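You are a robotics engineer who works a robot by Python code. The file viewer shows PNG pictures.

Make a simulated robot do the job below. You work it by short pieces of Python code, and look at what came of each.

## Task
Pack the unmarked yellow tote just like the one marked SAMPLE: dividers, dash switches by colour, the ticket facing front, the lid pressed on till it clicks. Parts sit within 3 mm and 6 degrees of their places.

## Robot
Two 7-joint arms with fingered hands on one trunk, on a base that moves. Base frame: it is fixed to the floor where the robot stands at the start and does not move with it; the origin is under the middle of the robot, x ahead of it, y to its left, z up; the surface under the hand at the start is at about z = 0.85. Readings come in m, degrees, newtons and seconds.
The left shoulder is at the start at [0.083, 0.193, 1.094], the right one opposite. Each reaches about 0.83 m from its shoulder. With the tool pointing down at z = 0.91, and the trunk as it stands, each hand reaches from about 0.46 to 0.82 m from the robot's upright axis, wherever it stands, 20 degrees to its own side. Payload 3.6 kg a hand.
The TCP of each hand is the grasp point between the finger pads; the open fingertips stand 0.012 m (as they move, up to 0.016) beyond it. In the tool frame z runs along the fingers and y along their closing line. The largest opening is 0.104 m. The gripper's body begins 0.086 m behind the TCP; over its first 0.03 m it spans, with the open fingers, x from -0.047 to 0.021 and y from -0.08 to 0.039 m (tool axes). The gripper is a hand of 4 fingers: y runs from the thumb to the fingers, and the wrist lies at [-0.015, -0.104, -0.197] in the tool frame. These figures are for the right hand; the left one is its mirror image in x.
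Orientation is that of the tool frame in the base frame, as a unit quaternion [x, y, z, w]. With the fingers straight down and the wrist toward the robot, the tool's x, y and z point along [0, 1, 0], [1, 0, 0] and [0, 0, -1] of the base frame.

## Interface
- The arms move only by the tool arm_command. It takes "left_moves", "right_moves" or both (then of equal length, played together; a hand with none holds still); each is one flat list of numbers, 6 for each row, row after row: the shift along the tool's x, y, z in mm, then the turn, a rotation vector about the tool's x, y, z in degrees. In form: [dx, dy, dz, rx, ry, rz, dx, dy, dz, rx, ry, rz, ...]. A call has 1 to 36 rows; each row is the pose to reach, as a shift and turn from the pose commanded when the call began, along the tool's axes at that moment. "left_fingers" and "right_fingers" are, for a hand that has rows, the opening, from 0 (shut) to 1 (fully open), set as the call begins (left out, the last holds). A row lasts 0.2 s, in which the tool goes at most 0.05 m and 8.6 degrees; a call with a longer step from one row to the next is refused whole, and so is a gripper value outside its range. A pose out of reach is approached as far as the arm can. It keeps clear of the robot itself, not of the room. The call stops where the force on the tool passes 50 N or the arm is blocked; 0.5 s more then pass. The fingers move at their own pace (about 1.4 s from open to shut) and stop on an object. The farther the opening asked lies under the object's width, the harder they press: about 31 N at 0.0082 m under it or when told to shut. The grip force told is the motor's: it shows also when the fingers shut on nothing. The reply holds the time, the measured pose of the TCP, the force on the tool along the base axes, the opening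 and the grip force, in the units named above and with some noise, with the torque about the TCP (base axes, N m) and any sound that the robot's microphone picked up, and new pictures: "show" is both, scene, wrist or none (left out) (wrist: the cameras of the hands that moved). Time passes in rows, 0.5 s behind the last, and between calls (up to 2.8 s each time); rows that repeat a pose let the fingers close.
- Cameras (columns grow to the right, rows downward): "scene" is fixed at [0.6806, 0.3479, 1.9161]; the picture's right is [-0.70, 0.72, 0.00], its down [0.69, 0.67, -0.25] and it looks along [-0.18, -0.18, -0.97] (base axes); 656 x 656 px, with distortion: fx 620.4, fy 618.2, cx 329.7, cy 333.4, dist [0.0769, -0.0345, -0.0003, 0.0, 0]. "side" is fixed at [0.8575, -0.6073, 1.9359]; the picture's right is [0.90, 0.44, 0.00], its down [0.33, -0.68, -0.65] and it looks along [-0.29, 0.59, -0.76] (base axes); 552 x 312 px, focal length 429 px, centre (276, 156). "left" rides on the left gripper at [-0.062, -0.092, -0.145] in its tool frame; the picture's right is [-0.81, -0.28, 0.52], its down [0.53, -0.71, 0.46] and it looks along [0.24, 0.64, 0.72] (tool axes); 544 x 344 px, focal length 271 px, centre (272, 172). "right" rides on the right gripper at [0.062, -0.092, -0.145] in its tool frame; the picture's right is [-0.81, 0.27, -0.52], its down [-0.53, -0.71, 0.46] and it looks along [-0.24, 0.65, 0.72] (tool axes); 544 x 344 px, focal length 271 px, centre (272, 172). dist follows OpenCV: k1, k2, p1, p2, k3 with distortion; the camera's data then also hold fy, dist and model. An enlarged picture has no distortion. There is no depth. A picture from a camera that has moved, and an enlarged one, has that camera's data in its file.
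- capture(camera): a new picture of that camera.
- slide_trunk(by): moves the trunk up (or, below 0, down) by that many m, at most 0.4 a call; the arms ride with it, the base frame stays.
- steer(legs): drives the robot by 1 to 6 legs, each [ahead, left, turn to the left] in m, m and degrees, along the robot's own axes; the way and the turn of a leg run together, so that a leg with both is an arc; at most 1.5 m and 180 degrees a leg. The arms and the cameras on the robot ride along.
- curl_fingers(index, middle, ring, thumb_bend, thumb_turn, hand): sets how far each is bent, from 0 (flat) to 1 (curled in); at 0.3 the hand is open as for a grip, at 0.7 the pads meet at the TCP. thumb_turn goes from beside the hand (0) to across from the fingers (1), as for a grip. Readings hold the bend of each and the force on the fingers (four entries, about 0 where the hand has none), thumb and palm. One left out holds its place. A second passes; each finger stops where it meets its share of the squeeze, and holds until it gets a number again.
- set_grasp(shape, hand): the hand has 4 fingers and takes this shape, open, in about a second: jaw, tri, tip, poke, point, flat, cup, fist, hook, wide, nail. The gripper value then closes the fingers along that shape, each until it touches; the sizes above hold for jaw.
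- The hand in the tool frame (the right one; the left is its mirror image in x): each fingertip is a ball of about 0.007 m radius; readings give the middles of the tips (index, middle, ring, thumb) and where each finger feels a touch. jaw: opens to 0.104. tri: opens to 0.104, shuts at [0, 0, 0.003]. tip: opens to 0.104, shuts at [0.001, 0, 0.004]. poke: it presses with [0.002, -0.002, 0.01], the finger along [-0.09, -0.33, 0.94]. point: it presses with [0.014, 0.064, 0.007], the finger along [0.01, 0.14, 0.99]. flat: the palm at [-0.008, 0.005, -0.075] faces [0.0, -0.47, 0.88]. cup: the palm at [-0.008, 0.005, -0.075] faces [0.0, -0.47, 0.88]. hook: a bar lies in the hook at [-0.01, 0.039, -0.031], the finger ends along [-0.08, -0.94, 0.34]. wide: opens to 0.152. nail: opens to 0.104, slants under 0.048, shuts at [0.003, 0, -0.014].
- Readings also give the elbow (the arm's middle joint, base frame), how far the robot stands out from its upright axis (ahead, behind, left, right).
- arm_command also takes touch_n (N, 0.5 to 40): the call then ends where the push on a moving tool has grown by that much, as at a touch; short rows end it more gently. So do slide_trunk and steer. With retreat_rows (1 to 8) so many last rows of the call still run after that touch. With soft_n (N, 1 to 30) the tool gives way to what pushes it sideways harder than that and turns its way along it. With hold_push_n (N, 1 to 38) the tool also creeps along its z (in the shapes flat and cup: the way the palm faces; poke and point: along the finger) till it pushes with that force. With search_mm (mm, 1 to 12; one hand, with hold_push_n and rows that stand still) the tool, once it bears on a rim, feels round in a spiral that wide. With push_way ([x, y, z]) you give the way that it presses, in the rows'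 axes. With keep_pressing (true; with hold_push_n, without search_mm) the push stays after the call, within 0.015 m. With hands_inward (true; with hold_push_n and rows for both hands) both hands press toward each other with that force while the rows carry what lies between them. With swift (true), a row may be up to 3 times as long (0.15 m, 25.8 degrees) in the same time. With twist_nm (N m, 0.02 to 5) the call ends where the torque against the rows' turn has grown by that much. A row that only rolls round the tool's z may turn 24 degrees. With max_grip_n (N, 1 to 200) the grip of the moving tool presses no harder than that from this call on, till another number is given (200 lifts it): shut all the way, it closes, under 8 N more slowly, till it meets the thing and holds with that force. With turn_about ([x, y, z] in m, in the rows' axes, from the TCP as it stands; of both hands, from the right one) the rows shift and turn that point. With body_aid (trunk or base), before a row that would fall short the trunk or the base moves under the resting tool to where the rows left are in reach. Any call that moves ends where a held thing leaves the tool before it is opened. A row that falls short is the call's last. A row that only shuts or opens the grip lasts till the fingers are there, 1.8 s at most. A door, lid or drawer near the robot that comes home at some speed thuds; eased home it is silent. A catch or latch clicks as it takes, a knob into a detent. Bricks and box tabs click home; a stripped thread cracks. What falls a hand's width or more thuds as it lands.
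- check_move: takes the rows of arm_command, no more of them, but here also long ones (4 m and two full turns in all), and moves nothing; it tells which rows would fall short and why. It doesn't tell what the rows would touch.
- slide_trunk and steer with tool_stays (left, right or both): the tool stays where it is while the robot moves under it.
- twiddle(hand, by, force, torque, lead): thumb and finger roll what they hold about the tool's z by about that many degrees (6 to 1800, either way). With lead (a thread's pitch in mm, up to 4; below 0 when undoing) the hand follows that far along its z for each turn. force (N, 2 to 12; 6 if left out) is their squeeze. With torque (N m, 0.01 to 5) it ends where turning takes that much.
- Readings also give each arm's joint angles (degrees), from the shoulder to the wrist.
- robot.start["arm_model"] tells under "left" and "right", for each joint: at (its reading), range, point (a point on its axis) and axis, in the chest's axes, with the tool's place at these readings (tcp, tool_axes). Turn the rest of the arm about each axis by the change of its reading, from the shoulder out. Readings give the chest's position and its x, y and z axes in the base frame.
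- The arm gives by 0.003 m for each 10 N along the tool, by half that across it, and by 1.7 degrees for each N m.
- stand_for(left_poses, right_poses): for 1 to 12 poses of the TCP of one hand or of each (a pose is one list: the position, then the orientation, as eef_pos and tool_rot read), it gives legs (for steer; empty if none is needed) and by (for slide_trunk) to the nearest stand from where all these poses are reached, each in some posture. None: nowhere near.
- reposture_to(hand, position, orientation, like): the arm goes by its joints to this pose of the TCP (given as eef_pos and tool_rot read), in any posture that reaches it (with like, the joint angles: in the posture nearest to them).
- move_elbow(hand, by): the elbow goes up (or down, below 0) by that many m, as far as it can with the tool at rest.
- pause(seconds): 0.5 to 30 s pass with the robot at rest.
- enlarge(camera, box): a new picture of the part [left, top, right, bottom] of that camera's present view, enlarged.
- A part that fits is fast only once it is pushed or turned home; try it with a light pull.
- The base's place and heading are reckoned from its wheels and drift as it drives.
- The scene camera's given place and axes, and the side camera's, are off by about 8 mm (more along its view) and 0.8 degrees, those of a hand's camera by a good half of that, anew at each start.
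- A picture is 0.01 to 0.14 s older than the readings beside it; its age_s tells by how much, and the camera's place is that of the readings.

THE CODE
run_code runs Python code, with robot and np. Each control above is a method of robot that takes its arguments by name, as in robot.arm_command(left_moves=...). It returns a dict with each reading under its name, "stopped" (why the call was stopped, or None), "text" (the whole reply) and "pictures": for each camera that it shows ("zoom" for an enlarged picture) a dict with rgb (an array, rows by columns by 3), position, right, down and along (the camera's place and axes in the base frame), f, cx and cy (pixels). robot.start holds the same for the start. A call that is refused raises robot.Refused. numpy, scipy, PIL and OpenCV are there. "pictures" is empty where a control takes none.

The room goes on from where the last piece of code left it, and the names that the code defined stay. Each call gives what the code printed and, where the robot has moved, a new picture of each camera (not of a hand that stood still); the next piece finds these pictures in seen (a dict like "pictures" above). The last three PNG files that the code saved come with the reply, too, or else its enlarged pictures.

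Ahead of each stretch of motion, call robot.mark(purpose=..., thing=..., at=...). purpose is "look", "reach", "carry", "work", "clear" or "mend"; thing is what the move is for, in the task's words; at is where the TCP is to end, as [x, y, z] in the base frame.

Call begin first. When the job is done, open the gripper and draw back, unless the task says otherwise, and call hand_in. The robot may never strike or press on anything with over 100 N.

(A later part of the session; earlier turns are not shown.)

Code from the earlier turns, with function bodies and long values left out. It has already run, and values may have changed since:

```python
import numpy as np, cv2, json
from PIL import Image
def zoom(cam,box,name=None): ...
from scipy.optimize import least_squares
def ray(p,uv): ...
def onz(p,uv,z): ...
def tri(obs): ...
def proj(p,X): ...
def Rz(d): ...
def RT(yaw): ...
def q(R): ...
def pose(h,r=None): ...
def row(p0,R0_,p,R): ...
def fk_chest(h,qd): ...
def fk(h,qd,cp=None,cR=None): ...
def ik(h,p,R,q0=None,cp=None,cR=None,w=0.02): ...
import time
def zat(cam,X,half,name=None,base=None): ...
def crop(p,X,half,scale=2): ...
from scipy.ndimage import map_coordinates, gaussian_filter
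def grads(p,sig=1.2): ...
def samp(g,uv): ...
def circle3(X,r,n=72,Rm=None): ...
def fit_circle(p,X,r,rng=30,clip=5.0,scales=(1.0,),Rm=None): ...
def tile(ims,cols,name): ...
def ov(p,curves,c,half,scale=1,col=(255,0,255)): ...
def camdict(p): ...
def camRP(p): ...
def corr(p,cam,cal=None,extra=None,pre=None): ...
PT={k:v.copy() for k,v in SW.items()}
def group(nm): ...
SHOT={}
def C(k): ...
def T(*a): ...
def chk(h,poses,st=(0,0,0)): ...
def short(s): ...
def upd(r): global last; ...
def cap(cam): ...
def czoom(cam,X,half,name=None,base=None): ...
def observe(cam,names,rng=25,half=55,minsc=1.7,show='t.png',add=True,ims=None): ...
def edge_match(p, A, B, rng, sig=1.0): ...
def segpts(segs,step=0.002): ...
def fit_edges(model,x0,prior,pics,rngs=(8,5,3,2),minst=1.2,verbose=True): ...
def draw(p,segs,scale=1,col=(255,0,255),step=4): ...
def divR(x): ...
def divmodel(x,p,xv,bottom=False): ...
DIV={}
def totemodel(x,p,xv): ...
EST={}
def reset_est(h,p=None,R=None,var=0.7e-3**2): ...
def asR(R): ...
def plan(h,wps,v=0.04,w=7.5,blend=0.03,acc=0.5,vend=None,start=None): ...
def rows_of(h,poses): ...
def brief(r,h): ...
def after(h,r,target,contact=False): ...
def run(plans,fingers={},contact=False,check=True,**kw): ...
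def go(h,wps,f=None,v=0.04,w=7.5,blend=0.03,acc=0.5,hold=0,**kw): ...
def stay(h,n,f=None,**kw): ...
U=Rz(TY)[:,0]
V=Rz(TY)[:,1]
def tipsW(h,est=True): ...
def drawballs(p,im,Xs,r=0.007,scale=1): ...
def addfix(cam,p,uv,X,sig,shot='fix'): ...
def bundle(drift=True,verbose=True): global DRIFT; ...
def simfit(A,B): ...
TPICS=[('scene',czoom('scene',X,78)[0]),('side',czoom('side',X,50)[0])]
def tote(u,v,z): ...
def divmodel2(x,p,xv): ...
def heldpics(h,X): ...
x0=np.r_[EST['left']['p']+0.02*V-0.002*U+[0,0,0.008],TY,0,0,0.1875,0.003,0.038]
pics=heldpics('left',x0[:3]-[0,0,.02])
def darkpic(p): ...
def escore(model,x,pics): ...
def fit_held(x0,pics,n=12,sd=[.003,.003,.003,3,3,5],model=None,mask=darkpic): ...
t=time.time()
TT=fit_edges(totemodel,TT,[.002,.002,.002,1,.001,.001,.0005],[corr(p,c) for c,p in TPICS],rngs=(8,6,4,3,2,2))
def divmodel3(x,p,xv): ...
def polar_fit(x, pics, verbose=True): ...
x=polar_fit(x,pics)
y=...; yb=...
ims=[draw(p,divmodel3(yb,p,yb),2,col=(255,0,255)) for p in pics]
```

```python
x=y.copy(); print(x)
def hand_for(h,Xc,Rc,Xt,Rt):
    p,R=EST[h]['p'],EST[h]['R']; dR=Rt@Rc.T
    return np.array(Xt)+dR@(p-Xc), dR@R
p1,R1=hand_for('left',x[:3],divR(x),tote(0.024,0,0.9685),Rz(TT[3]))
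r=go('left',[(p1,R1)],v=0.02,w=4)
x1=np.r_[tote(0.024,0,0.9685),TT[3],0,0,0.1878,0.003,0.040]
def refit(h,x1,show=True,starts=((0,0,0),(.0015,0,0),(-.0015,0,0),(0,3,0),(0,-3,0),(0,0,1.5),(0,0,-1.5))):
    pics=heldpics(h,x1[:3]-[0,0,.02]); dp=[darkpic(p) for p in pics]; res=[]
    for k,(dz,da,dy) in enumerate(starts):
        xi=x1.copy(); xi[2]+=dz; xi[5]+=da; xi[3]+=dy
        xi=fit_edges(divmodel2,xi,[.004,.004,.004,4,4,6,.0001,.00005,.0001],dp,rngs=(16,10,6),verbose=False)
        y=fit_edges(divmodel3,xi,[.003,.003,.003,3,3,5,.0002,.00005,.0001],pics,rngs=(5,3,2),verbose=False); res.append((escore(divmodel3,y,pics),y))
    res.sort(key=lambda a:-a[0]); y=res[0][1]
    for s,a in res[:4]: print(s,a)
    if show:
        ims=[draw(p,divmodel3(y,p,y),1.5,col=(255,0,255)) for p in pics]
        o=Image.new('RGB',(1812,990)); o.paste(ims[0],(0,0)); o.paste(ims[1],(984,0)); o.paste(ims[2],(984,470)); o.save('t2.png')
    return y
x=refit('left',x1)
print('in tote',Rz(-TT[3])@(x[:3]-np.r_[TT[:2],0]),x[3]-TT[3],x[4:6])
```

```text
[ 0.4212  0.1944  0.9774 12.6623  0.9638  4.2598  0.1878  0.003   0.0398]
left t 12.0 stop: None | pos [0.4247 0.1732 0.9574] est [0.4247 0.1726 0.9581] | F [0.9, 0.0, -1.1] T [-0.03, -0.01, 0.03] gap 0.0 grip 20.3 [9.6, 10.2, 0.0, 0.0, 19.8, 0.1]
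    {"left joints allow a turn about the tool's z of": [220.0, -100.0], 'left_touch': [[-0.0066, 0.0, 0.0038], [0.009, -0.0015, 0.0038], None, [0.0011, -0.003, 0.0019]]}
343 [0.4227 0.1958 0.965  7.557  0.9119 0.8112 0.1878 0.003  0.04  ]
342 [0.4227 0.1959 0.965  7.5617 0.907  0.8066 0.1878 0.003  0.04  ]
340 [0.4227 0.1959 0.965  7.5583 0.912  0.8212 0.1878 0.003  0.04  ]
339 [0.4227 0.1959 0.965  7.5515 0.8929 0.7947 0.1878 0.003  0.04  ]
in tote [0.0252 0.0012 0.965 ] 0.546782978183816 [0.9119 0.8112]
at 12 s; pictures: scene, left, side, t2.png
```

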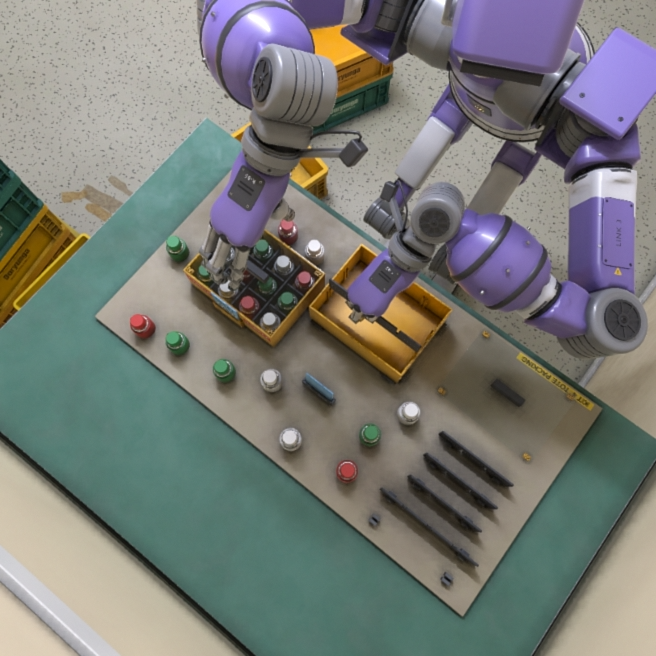

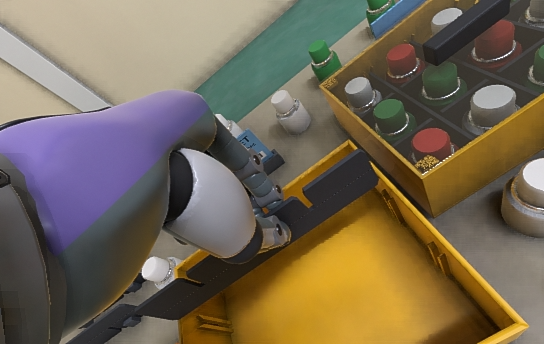

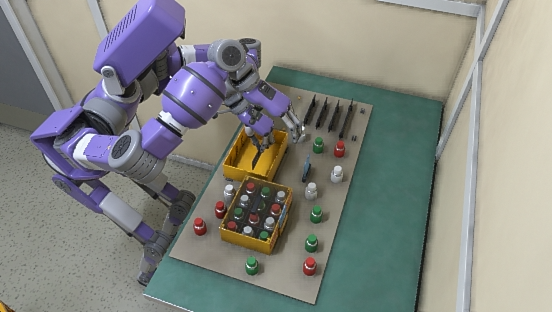

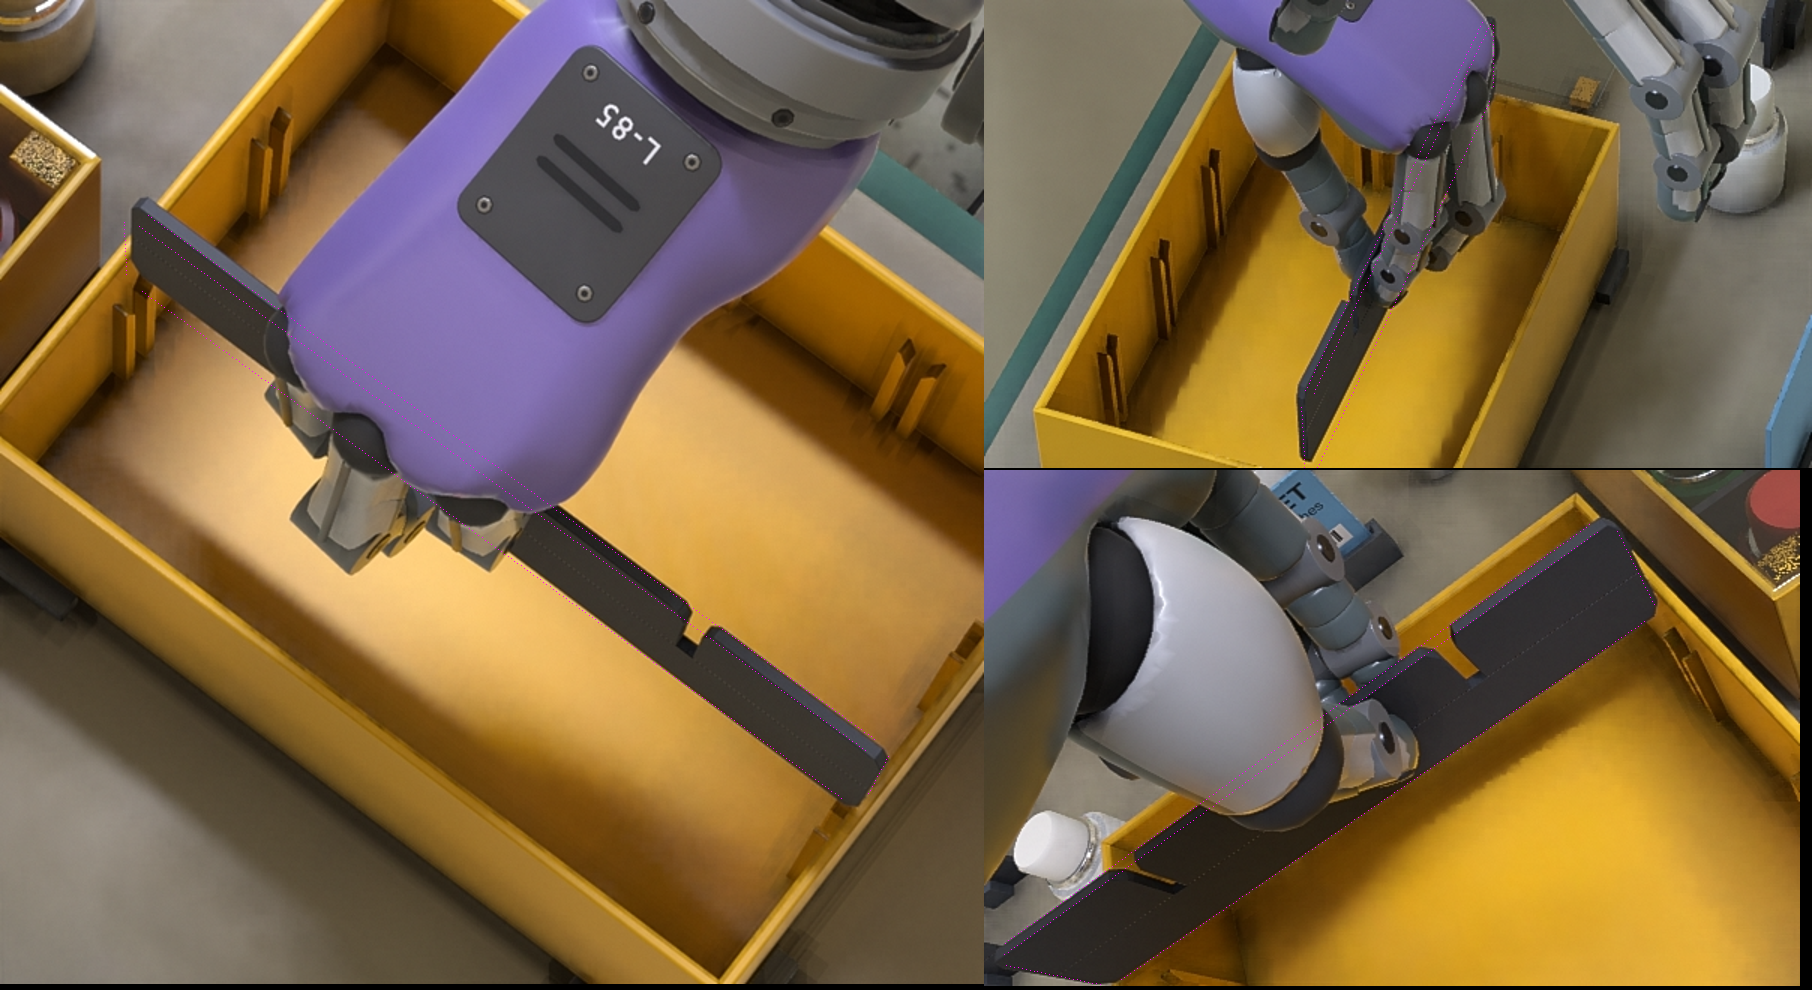

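```python
def chroma(p,sig=1.0):
    im=p['rgb'].astype(np.float32); return (im[...,0]-im[...,2])+0.15*im.mean(2)
def fit_sil(model,x0,prior,pics,feat=chroma,rngs=(16,10,6,4,3),minst=2.5,sign=1,verbose=False):
    x0=np.array(x0,float);x=x0.copy();prior=np.array(prior,float)
    Gs=[]
    for p in pics:
        F=feat(p); Gs.append(np.dstack([gaussian_filter(F,1.0,order=(0,1)),gaussian_filter(F,1.0,order=(1,0)),F]).astype(np.float32))
    for it,rg in enumerate(rngs):
        M=[]
        for p,G in zip(pics,Gs):
            A,B=segpts(model(x,p,x)); uv=proj(p,A); t=proj(p,A+B*1e-4)-uv; t/=np.linalg.norm(t,axis=1,keepdims=True); nr=np.stack([-t[:,1],t[:,0]],-1)
            nr*=np.sign(((uv-proj(p,A.mean(0)))*nr).sum(1))[:,None]
            s=np.arange(-rg,rg+.01,.25); g=sum(samp(G,uv[:,None]+nr[:,None]*s[None,:,None]+t[:,None]*k) for k in(-2,0,2))/3
            m=sign*(g[...,0]*nr[:,0:1]+g[...,1]*nr[:,1:2]); mt=np.abs(g[...,0]*t[:,0:1]+g[...,1]*t[:,1:2])
            pk=np.zeros_like(m,bool); pk[:,1:-1]=(m[:,1:-1]>=m[:,2:])&(m[:,1:-1]>m[:,:-2]); pk&=(m>minst)&(mt<0.35*m)
            w=np.where(pk,np.sqrt(np.abs(m)),0)*np.exp(-0.5*(s/rg)**2); i=w.argmax(1); H,W=G.shape[:2]
            ok=(w.max(1)>0)&(uv[:,0]>6)&(uv[:,0]<W-6)&(uv[:,1]>6)&(uv[:,1]<H-6)
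            M.append((uv+nr*s[i][:,None],nr,ok))
        xv=x.copy()
        def f(y):
            r=[]
            for p,(uv,nr,ok) in zip(pics,M):
                A,B=segpts(model(y,p,xv)); e=((proj(p,A)-uv)*nr).sum(1)[ok]
                sc=max(1.2,rg/3); r.append(e/(1+(e/sc)**2)**.35/2)
            return np.concatenate(r+[(y-x0)/prior])
        x=least_squares(f,x,x_scale=prior,method='lm',ftol=1e-5,xtol=1e-5).x
    info=[]
    for p,(uv,nr,ok) in zip(pics,M):
        A,B=segpts(model(x,p,x)); e=((proj(p,A)-uv)*nr).sum(1)[ok]; info.append((int((np.abs(e)<1.2).sum()),int(ok.sum()),round(float(np.median(e)),2) if ok.any() else None))
    if verbose: print(info)
    return x,sum(i[0] for i in info),info
def divsil(x,p,xv):
    if p.get('hand') and len(x)>9:
        x=x.copy(); x[:3]=x[:3]+x[9:12]
    return divmodel2(x,p,xv)
def refit(h,x1,show=True,pics=None):
    pics=pics or heldpics(h,x1[:3]-[0,0,.02]); pics[-1]['hand']=True; res=[]
    for k,(dz,da,dy) in enumerate([(0,0,0),(0,4,3),(0,-4,-3),(0,4,-3),(0,0,6)]):
        xi=np.r_[x1[:9],0,0,0]; xi[2]+=dz; xi[5]+=da; xi[3]+=dy
        y,s,info=fit_sil(divsil,xi,[.005,.005,.005,5,5,8,.0002,.00005,.0001,.0008,.0008,.0008],pics,rngs=(26,16,10,6,4,3)); res.append((s,y,info))
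    res.sort(key=lambda a:-a[0]); y=res[0][1]
    for s,a,info in res[:3]: print(s,a,info)
    if show:
        ims=[draw(p,divsil(y,p,y),1.2,col=(255,0,255)) for p in pics]
        o=Image.new('RGB',(1450,790)); o.paste(ims[0],(0,0)); o.paste(ims[1],(788,0)); o.paste(ims[2],(788,376)); o.save('t2.png')
    print('in tote',Rz(-TT[3])@(y[:3]-np.r_[TT[:2],0]),'yaw',round(y[3]-TT[3],2),y[4:6])
    return y
x=refit('left',x1)
```

```text
318 [ 0.422   0.1963  0.9674  6.7497 -0.2104  0.3574  0.1879  0.003   0.04   -0.001  -0.0005 -0.0003] [(115, 118, 0.01), (76, 85, 0.01), (127, 127, 0.02)]
318 [ 0.422   0.1963  0.9674  6.7495 -0.2137  0.3662  0.1879  0.003   0.04   -0.001  -0.0005 -0.0003] [(115, 118, 0.0), (76, 85, 0.01), (127, 127, 0.0)]
318 [ 0.422   0.1963  0.9675  6.7486 -0.2135  0.3676  0.1879  0.003   0.04   -0.001  -0.0005 -0.0003] [(115, 118, 0.02), (76, 85, 0.0), (127, 127, 0.04)]
in tote [0.0245 0.0018 0.9674] yaw -0.26 [-0.2104  0.3574]
at 12 s; pictures: t2.png
```

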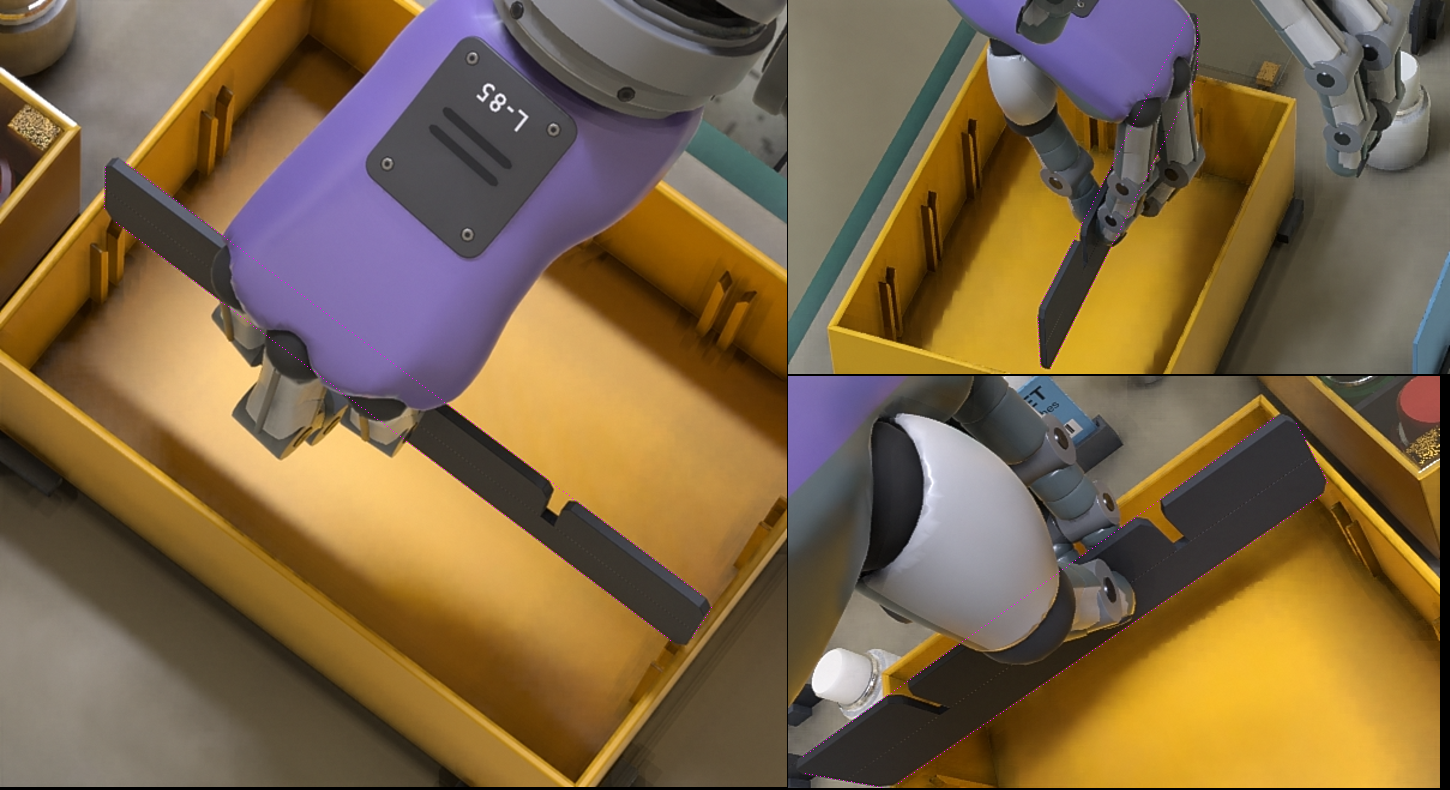

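```python
def ribs():
    s=[]
    for u in(-.024,.024):
        for v in(-.0945,.0945):
            for d in(-.002,.002): s.append((tote(u+d,v,0.864),tote(u+d,v,0.904)))
    for v in(-.048,0,.048):
        for u in(-.0705,.0705):
            for d in(-.002,.002): s.append((tote(u,v+d,0.864),tote(u,v+d,0.904)))
    c=[(-.0705,-.0945),(.0705,-.0945),(.0705,.0945),(-.0705,.0945)]
    for z in(0.864,TT[2]):
        for i in range(4): s.append((tote(*c[i],z),tote(*c[(i+1)%4],z)))
    return s
p=corr(TPICS[0][1],'scene'); a=draw(p,ribs(),2,col=(0,0,255),step=3)
p=corr(TPICS[1][1],'side'); b=draw(p,ribs(),2.4,col=(0,0,255),step=3)
a.save('a.png');b.save('b.png')
```

```text
at 12 s; pictures: a.png, b.png
```

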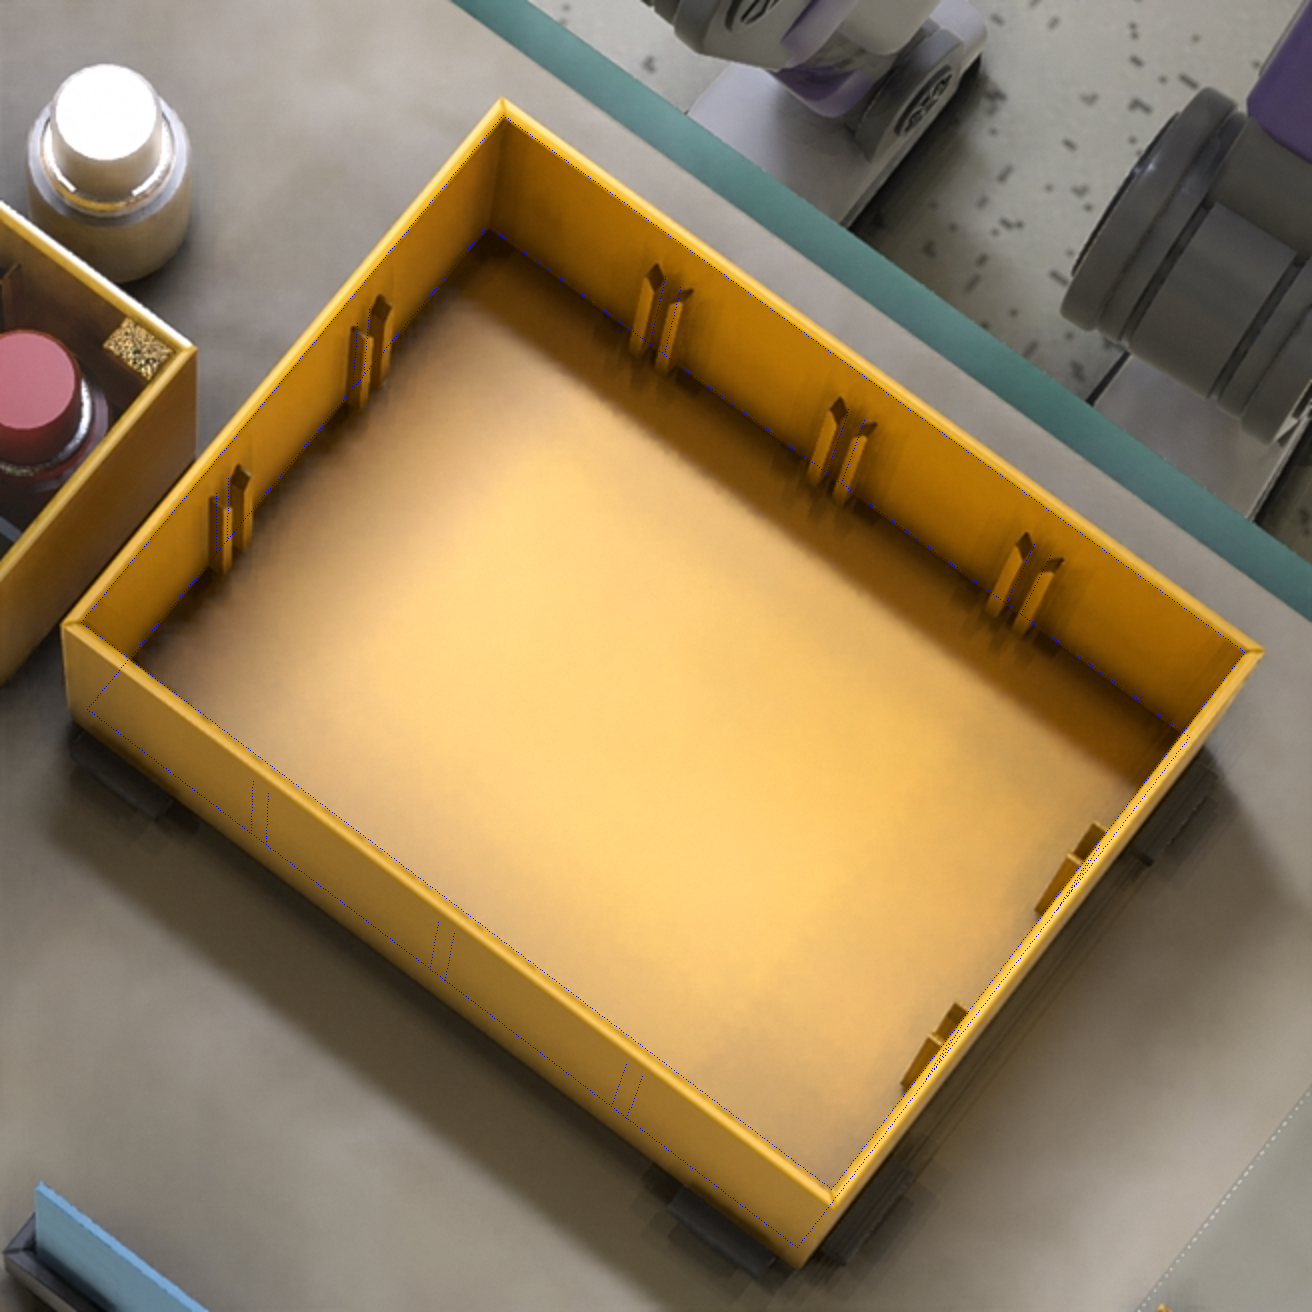

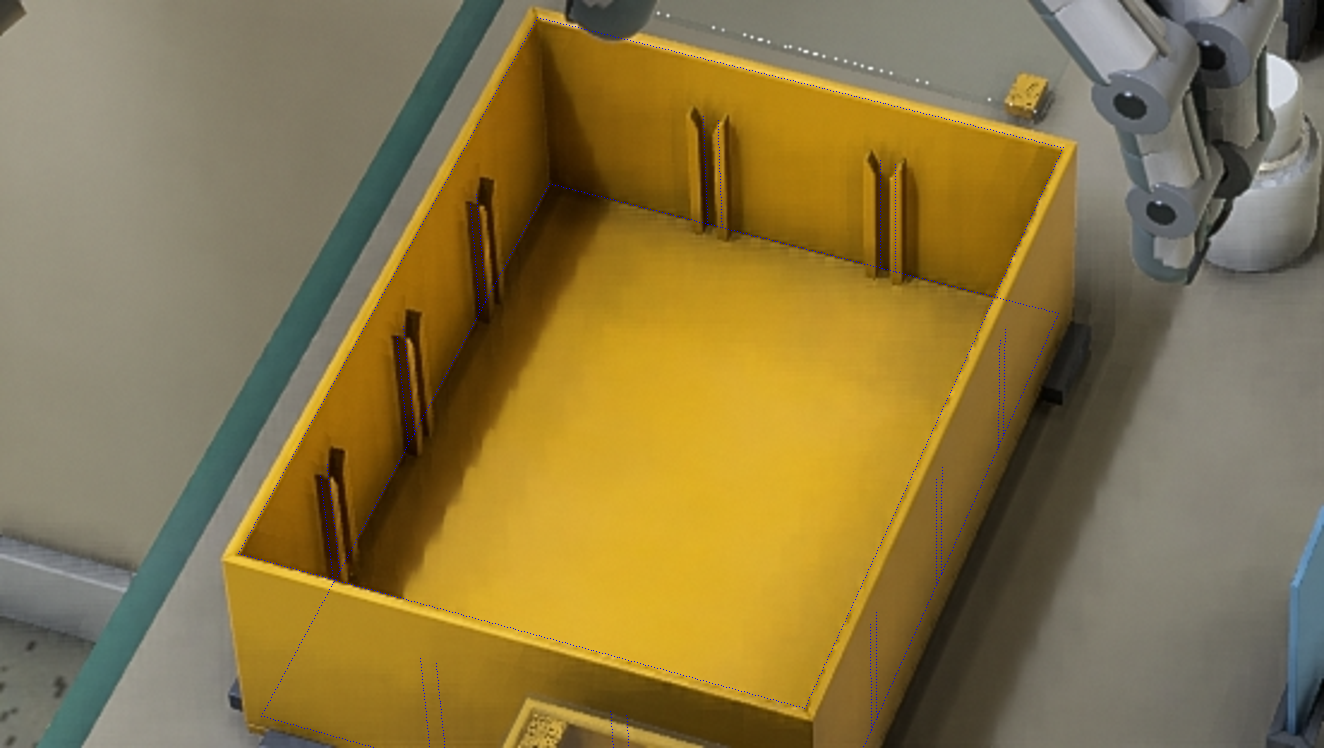

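```python
pa,Ra=hand_for('left',x[:3],divR(x),tote(0.024,0,0.966),Rz(TT[3]))
pb=pa+[0,0,0.9015-0.966]
pl=[(pa,Ra)]+[(pa+(pb-pa)*k/13,Ra) for k in range(1,14)]
r=run({'left':pl},touch_n=6,contact=True)
print('target',pb); print(r['left_touch'],r['left_fingertips'])
x2=x1.copy(); x2[2]=0.9015+(r['left_eef_pos'][2]-pb[2])
x=refit('left',x2)
```

```text
left t 15.3 stop: None | pos [0.4247 0.1731 0.8936] est [0.4246 0.1708 0.8921] | F [-0.4, -0.3, 1.5] T [-0.02, 0.02, 0.02] gap 0.0 grip 20.0 [9.6, 10.3, 0.1, 0.0, 19.9, 0.1]
    {"left joints allow a turn about the tool's z of": [240.0, -90.0], 'left_touch': [[-0.0065, -0.0002, 0.0044], [0.0093, -0.0008, 0.0039], None, [0.001, -0.0025, 0.0034]]}
target [0.4246 0.1708 0.8921]
[[-0.0065, -0.0002, 0.0044], [0.0093, -0.0008, 0.0039], None, [0.001, -0.0025, 0.0034]] [[-0.007, 0.0045, 0.0033], [0.0105, 0.0029, 0.0039], [0.025, -0.0038, -0.0649], [0.0006, -0.0082, 0.0031]]
289 [ 0.4217  0.195   0.9016  6.643  -0.0158  0.0201  0.1878  0.003   0.04   -0.0001 -0.0002  0.0001] [(99, 110, -0.0), (51, 57, -0.0), (139, 139, 0.0)]
277 [ 0.4214  0.1978  0.9015  6.6733  0.0127  0.0128  0.1878  0.003   0.04   -0.0003  0.0016  0.0001] [(100, 105, -0.1), (47, 60, 0.08), (130, 130, 0.03)]
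276 [ 0.4214  0.1978  0.9016  6.6722  0.0097  0.018   0.1878  0.003   0.04   -0.0003  0.0016  0.0001] [(100, 105, -0.08), (46, 62, 0.1), (130, 130, 0.05)]
in tote [0.0241 0.0005 0.9016] yaw -0.37 [-0.0158  0.0201]
at 15 s; pictures: scene, left, side, t2.png
```

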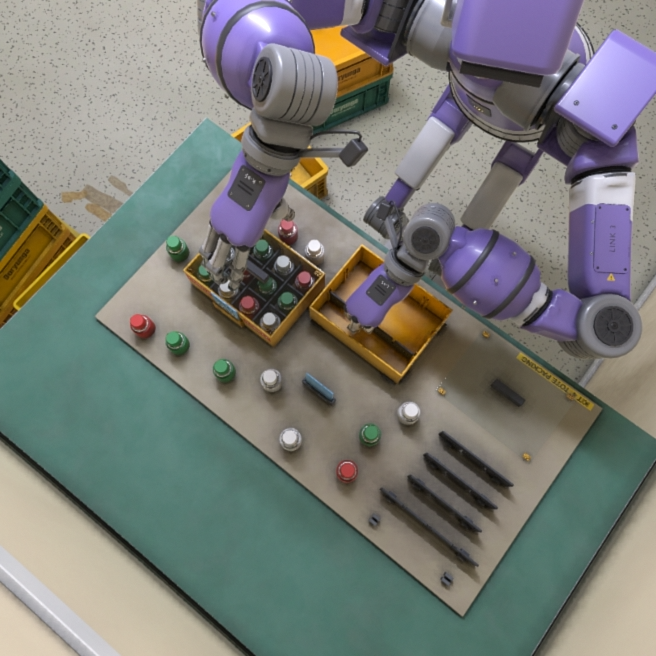

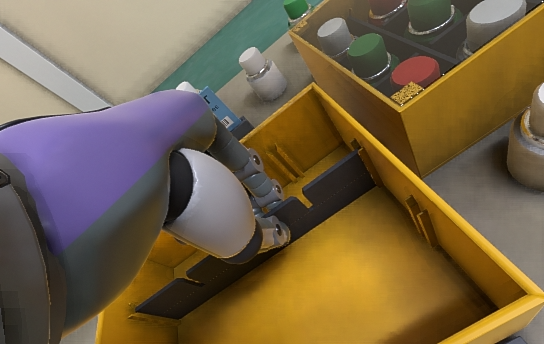

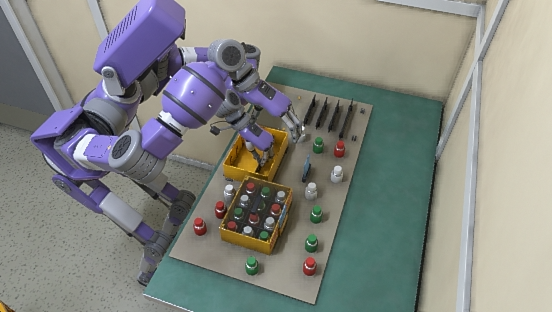

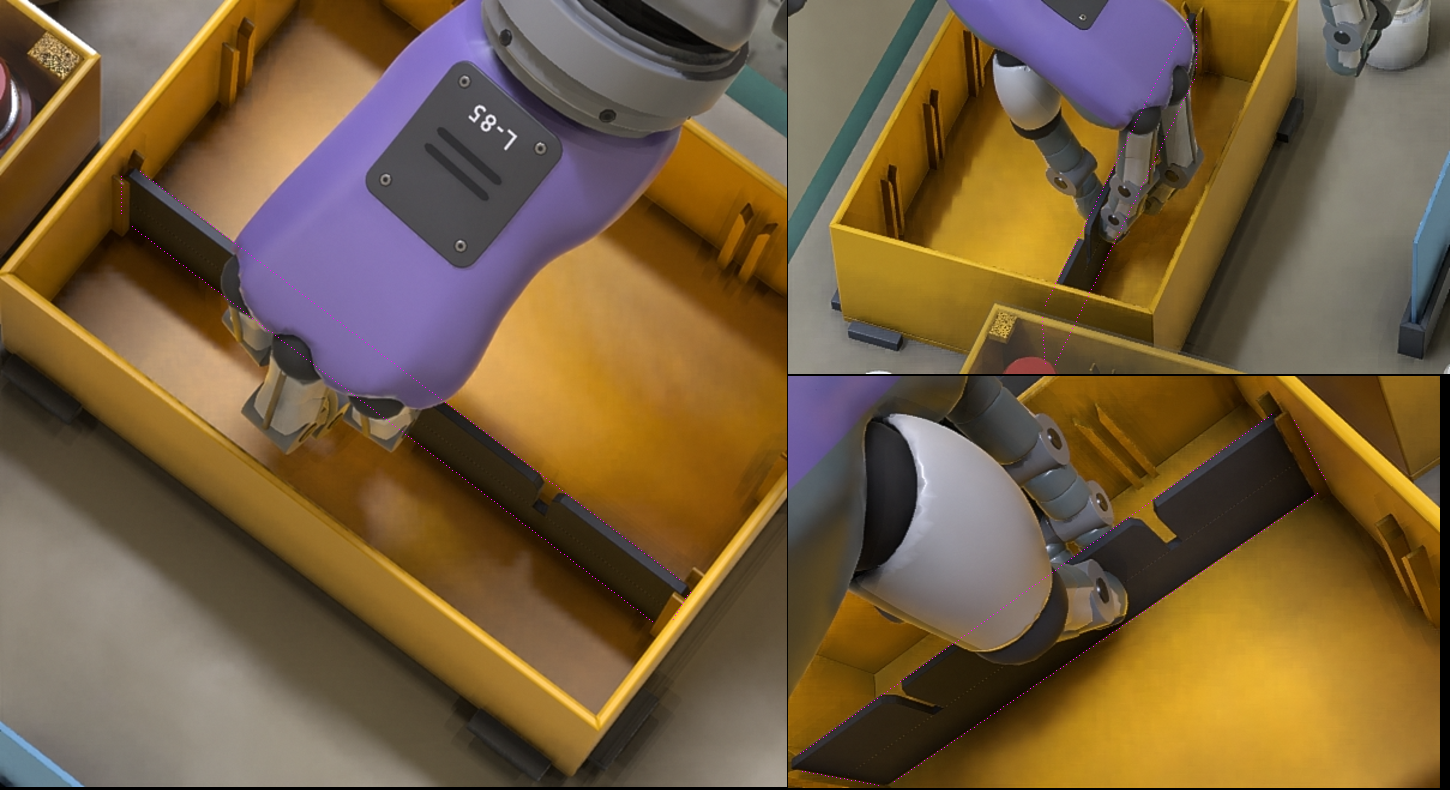

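```python
print(PT['w4'],PT['Sr00'])
e=EST['left']; robot.mark(purpose='work',thing='long divider',at=list(e['p']-[0,0,0.002]))
pl=[(e['p']-[0,0,0.0015*k],e['R']) for k in range(1,4)]
r=run({'left':pl},touch_n=5,contact=True)
print(r['text'][:300])
x=refit('left',x[:9],show=False)
```

```text
[0.4859 0.3474 0.9131] [ 0.4669 -0.0843  0.9172]
left t 16.5 stop: stopped in row 3 (left hand): the force on the tool changed by as much as was asked; the commanded pose now lies on the row's line, as far along as the tool got | pos [0.4248 0.1727 0.8935] est [0.4248 0.1727 0.8935] | F [-0.2, 0.0, 0.7] T [0.02, 0.02, 0.05] gap 0.0 grip 20.4 [9.8, 10.2, 0.0, 0.1, 20.2, 0.0]
    {"left joints allow a turn about the tool's z of": [240.0, -90.0], 'stopped in row 3 (left hand)': "the force on the tool changed by as much as was asked; the commanded pose now lies on the row's line, as far along as the tool got", 'left_touch': [[-0.0071, 0.0001, 0.0033], [0.0092, -0.0014, 0.0038], None, [0.0012, -0.0032, 0.0036]]}
time_s: 16.5
left_eef_pos: [0.4248, 0.1727, 0.8935]
left_tool_rot: [0.696, 0.717, 0.028, 0.03]
left_force: [-0.2, 0.0, 0.7]
left_ft_torque: [0.02, 0.02, 0.05]
left_finger_gap: 0.0
left_finger_force: 20.4
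left_shape: tri
left_bend: [0.7, 0.71, 1.0, 0.7, 1.0]
left_finger forces: [9.8, 10.2, 0.0, 0.1, 
275 [ 0.4214  0.1979  0.9014  6.6669  0.017   0.1344  0.1878  0.003   0.04   -0.0003  0.0013  0.0002] [(100, 105, 0.04), (44, 58, 0.11), (131, 131, -0.1)]
275 [ 0.4214  0.1979  0.9014  6.6688  0.0224  0.1388  0.1878  0.003   0.04   -0.0003  0.0013  0.0002] [(100, 105, 0.03), (44, 58, 0.1), (131, 131, -0.11)]
274 [ 0.4214  0.1979  0.9014  6.6681  0.0139  0.1463  0.1878  0.003   0.04   -0.0002  0.0013  0.0002] [(100, 105, 0.04), (44, 59, 0.1), (130, 130, -0.09)]
in tote [0.0242 0.0034 0.9014] yaw -0.34 [0.017  0.1344]
at 16 s; pictures: scene, side, 709_zoom.png, 711_zoom.png, 713_zoom.png
```

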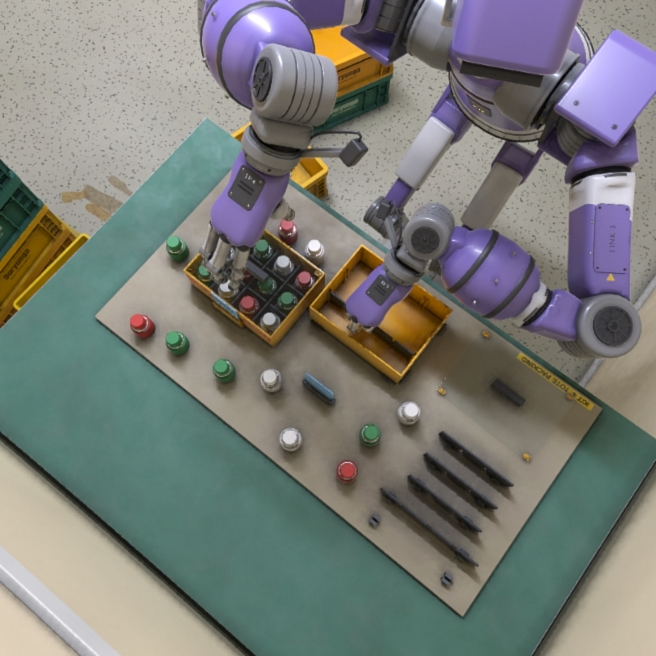

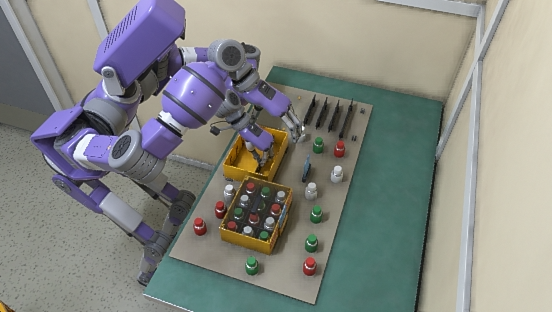

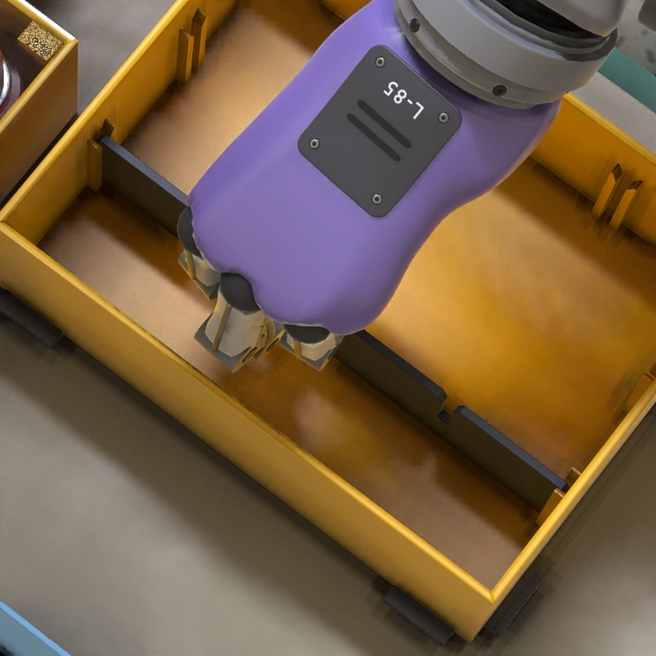

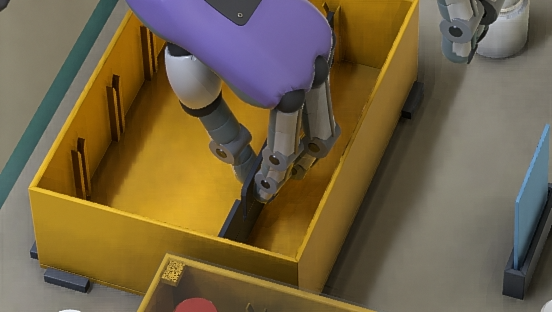

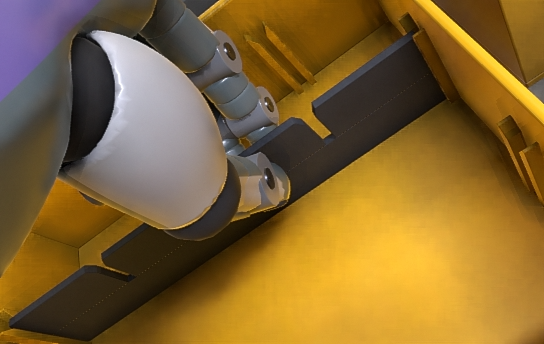

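```python
for nm in ['L2','S1','S2','S3']:
    x0=DIV[nm].copy(); x0[2]=0.899; x0[4:6]=0; x0[6:9]=[0.1878 if nm[0]=='L' else 0.1398,0.003,0.040]
    X=x0[:3]-[0,0,.015]; pics=[czoom('scene',X,58)[1],czoom('side',X,46)[1]]
    best=None
    for du in(-.001,0,.001):
        xi=x0.copy(); xi[0]+=du
        y=fit_edges(divmodel,xi,[.002,.002,.0007,1,.2,.5,.0002,.00005,.0001],pics,rngs=(6,4,3,2),verbose=False); s=escore(divmodel,y,pics)
        if best is None or s>best[0]: best=(s,y)
    DIV[nm]=best[1]; print(nm,best)
tile([draw(p,sum([divmodel(DIV[n],p,DIV[n]) for n in ['L2','S1','S2','S3']],[]),1.3) for p in pics],2,'t2.png')
G=np.r_[DIV['L2'][:2],0]-0.020*V+0.0015*U
robot.mark(purpose='clear',thing='long divider',at=list(EST['left']['p']+[0,0,0.06]))
r=stay('left',1,f=0.16)
robot.mark(purpose='reach',thing='second long divider',at=[*G[:2],0.891])
p0=EST['left']['p']
r=go('left',[(p0+[0,0,0.075],None,0.025),(G+[-0.03,-0.04,0.965],7.0),(G+[0,0,0.935],7.0,0.015),(G+[0,0,0.891],7.0)])
```

```text
L2 (np.int64(260), array([ 0.5975,  0.4932,  0.8989,  6.9536, -0.0071, -0.1275,  0.1878,  0.003 ,  0.04  ]))
S1 (np.int64(263), array([ 0.5529,  0.4877,  0.8989,  6.9497, -0.0035, -0.1126,  0.1398,  0.003 ,  0.04  ]))
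S2 (np.int64(273), array([ 0.5082,  0.4822,  0.8989,  6.9566,  0.0057, -0.1673,  0.1398,  0.003 ,  0.04  ]))
S3 (np.int64(276), array([ 0.4636,  0.4767,  0.899 ,  6.963 ,  0.0028, -0.0911,  0.1398,  0.003 ,  0.04  ]))
left t 17.9 stop: None | pos [0.4245 0.1727 0.8933] est [0.4246 0.1727 0.8934] | F [-0.8, 1.3, 0.2] T [-0.03, -0.09, 0.08] gap 0.016 grip 0.0 [0.0, 1.7, 0.0, 0.0, 0.0, 0.0]
    {"left joints allow a turn about the tool's z of": [240.0, -90.0], 'left_mean force': [-0.55, -0.17, 0.79], 'left_touch': [None, [0.0091, 0.0515, -0.0271], None, None]}
left t 21.1 stop: None | pos [0.601  0.4731 0.8874] est [0.6012 0.4733 0.8888] | F [-0.5, 1.1, 0.3] T [0.02, 0.01, 0.06] gap 0.016 grip 0.1 [0.0, 0.0, 0.1, 0.0, 0.1, 0.0]
    {"left joints allow a turn about the tool's z of": [40.0, -80.0]}
at 21 s; pictures: scene, left, side, t2.png
```

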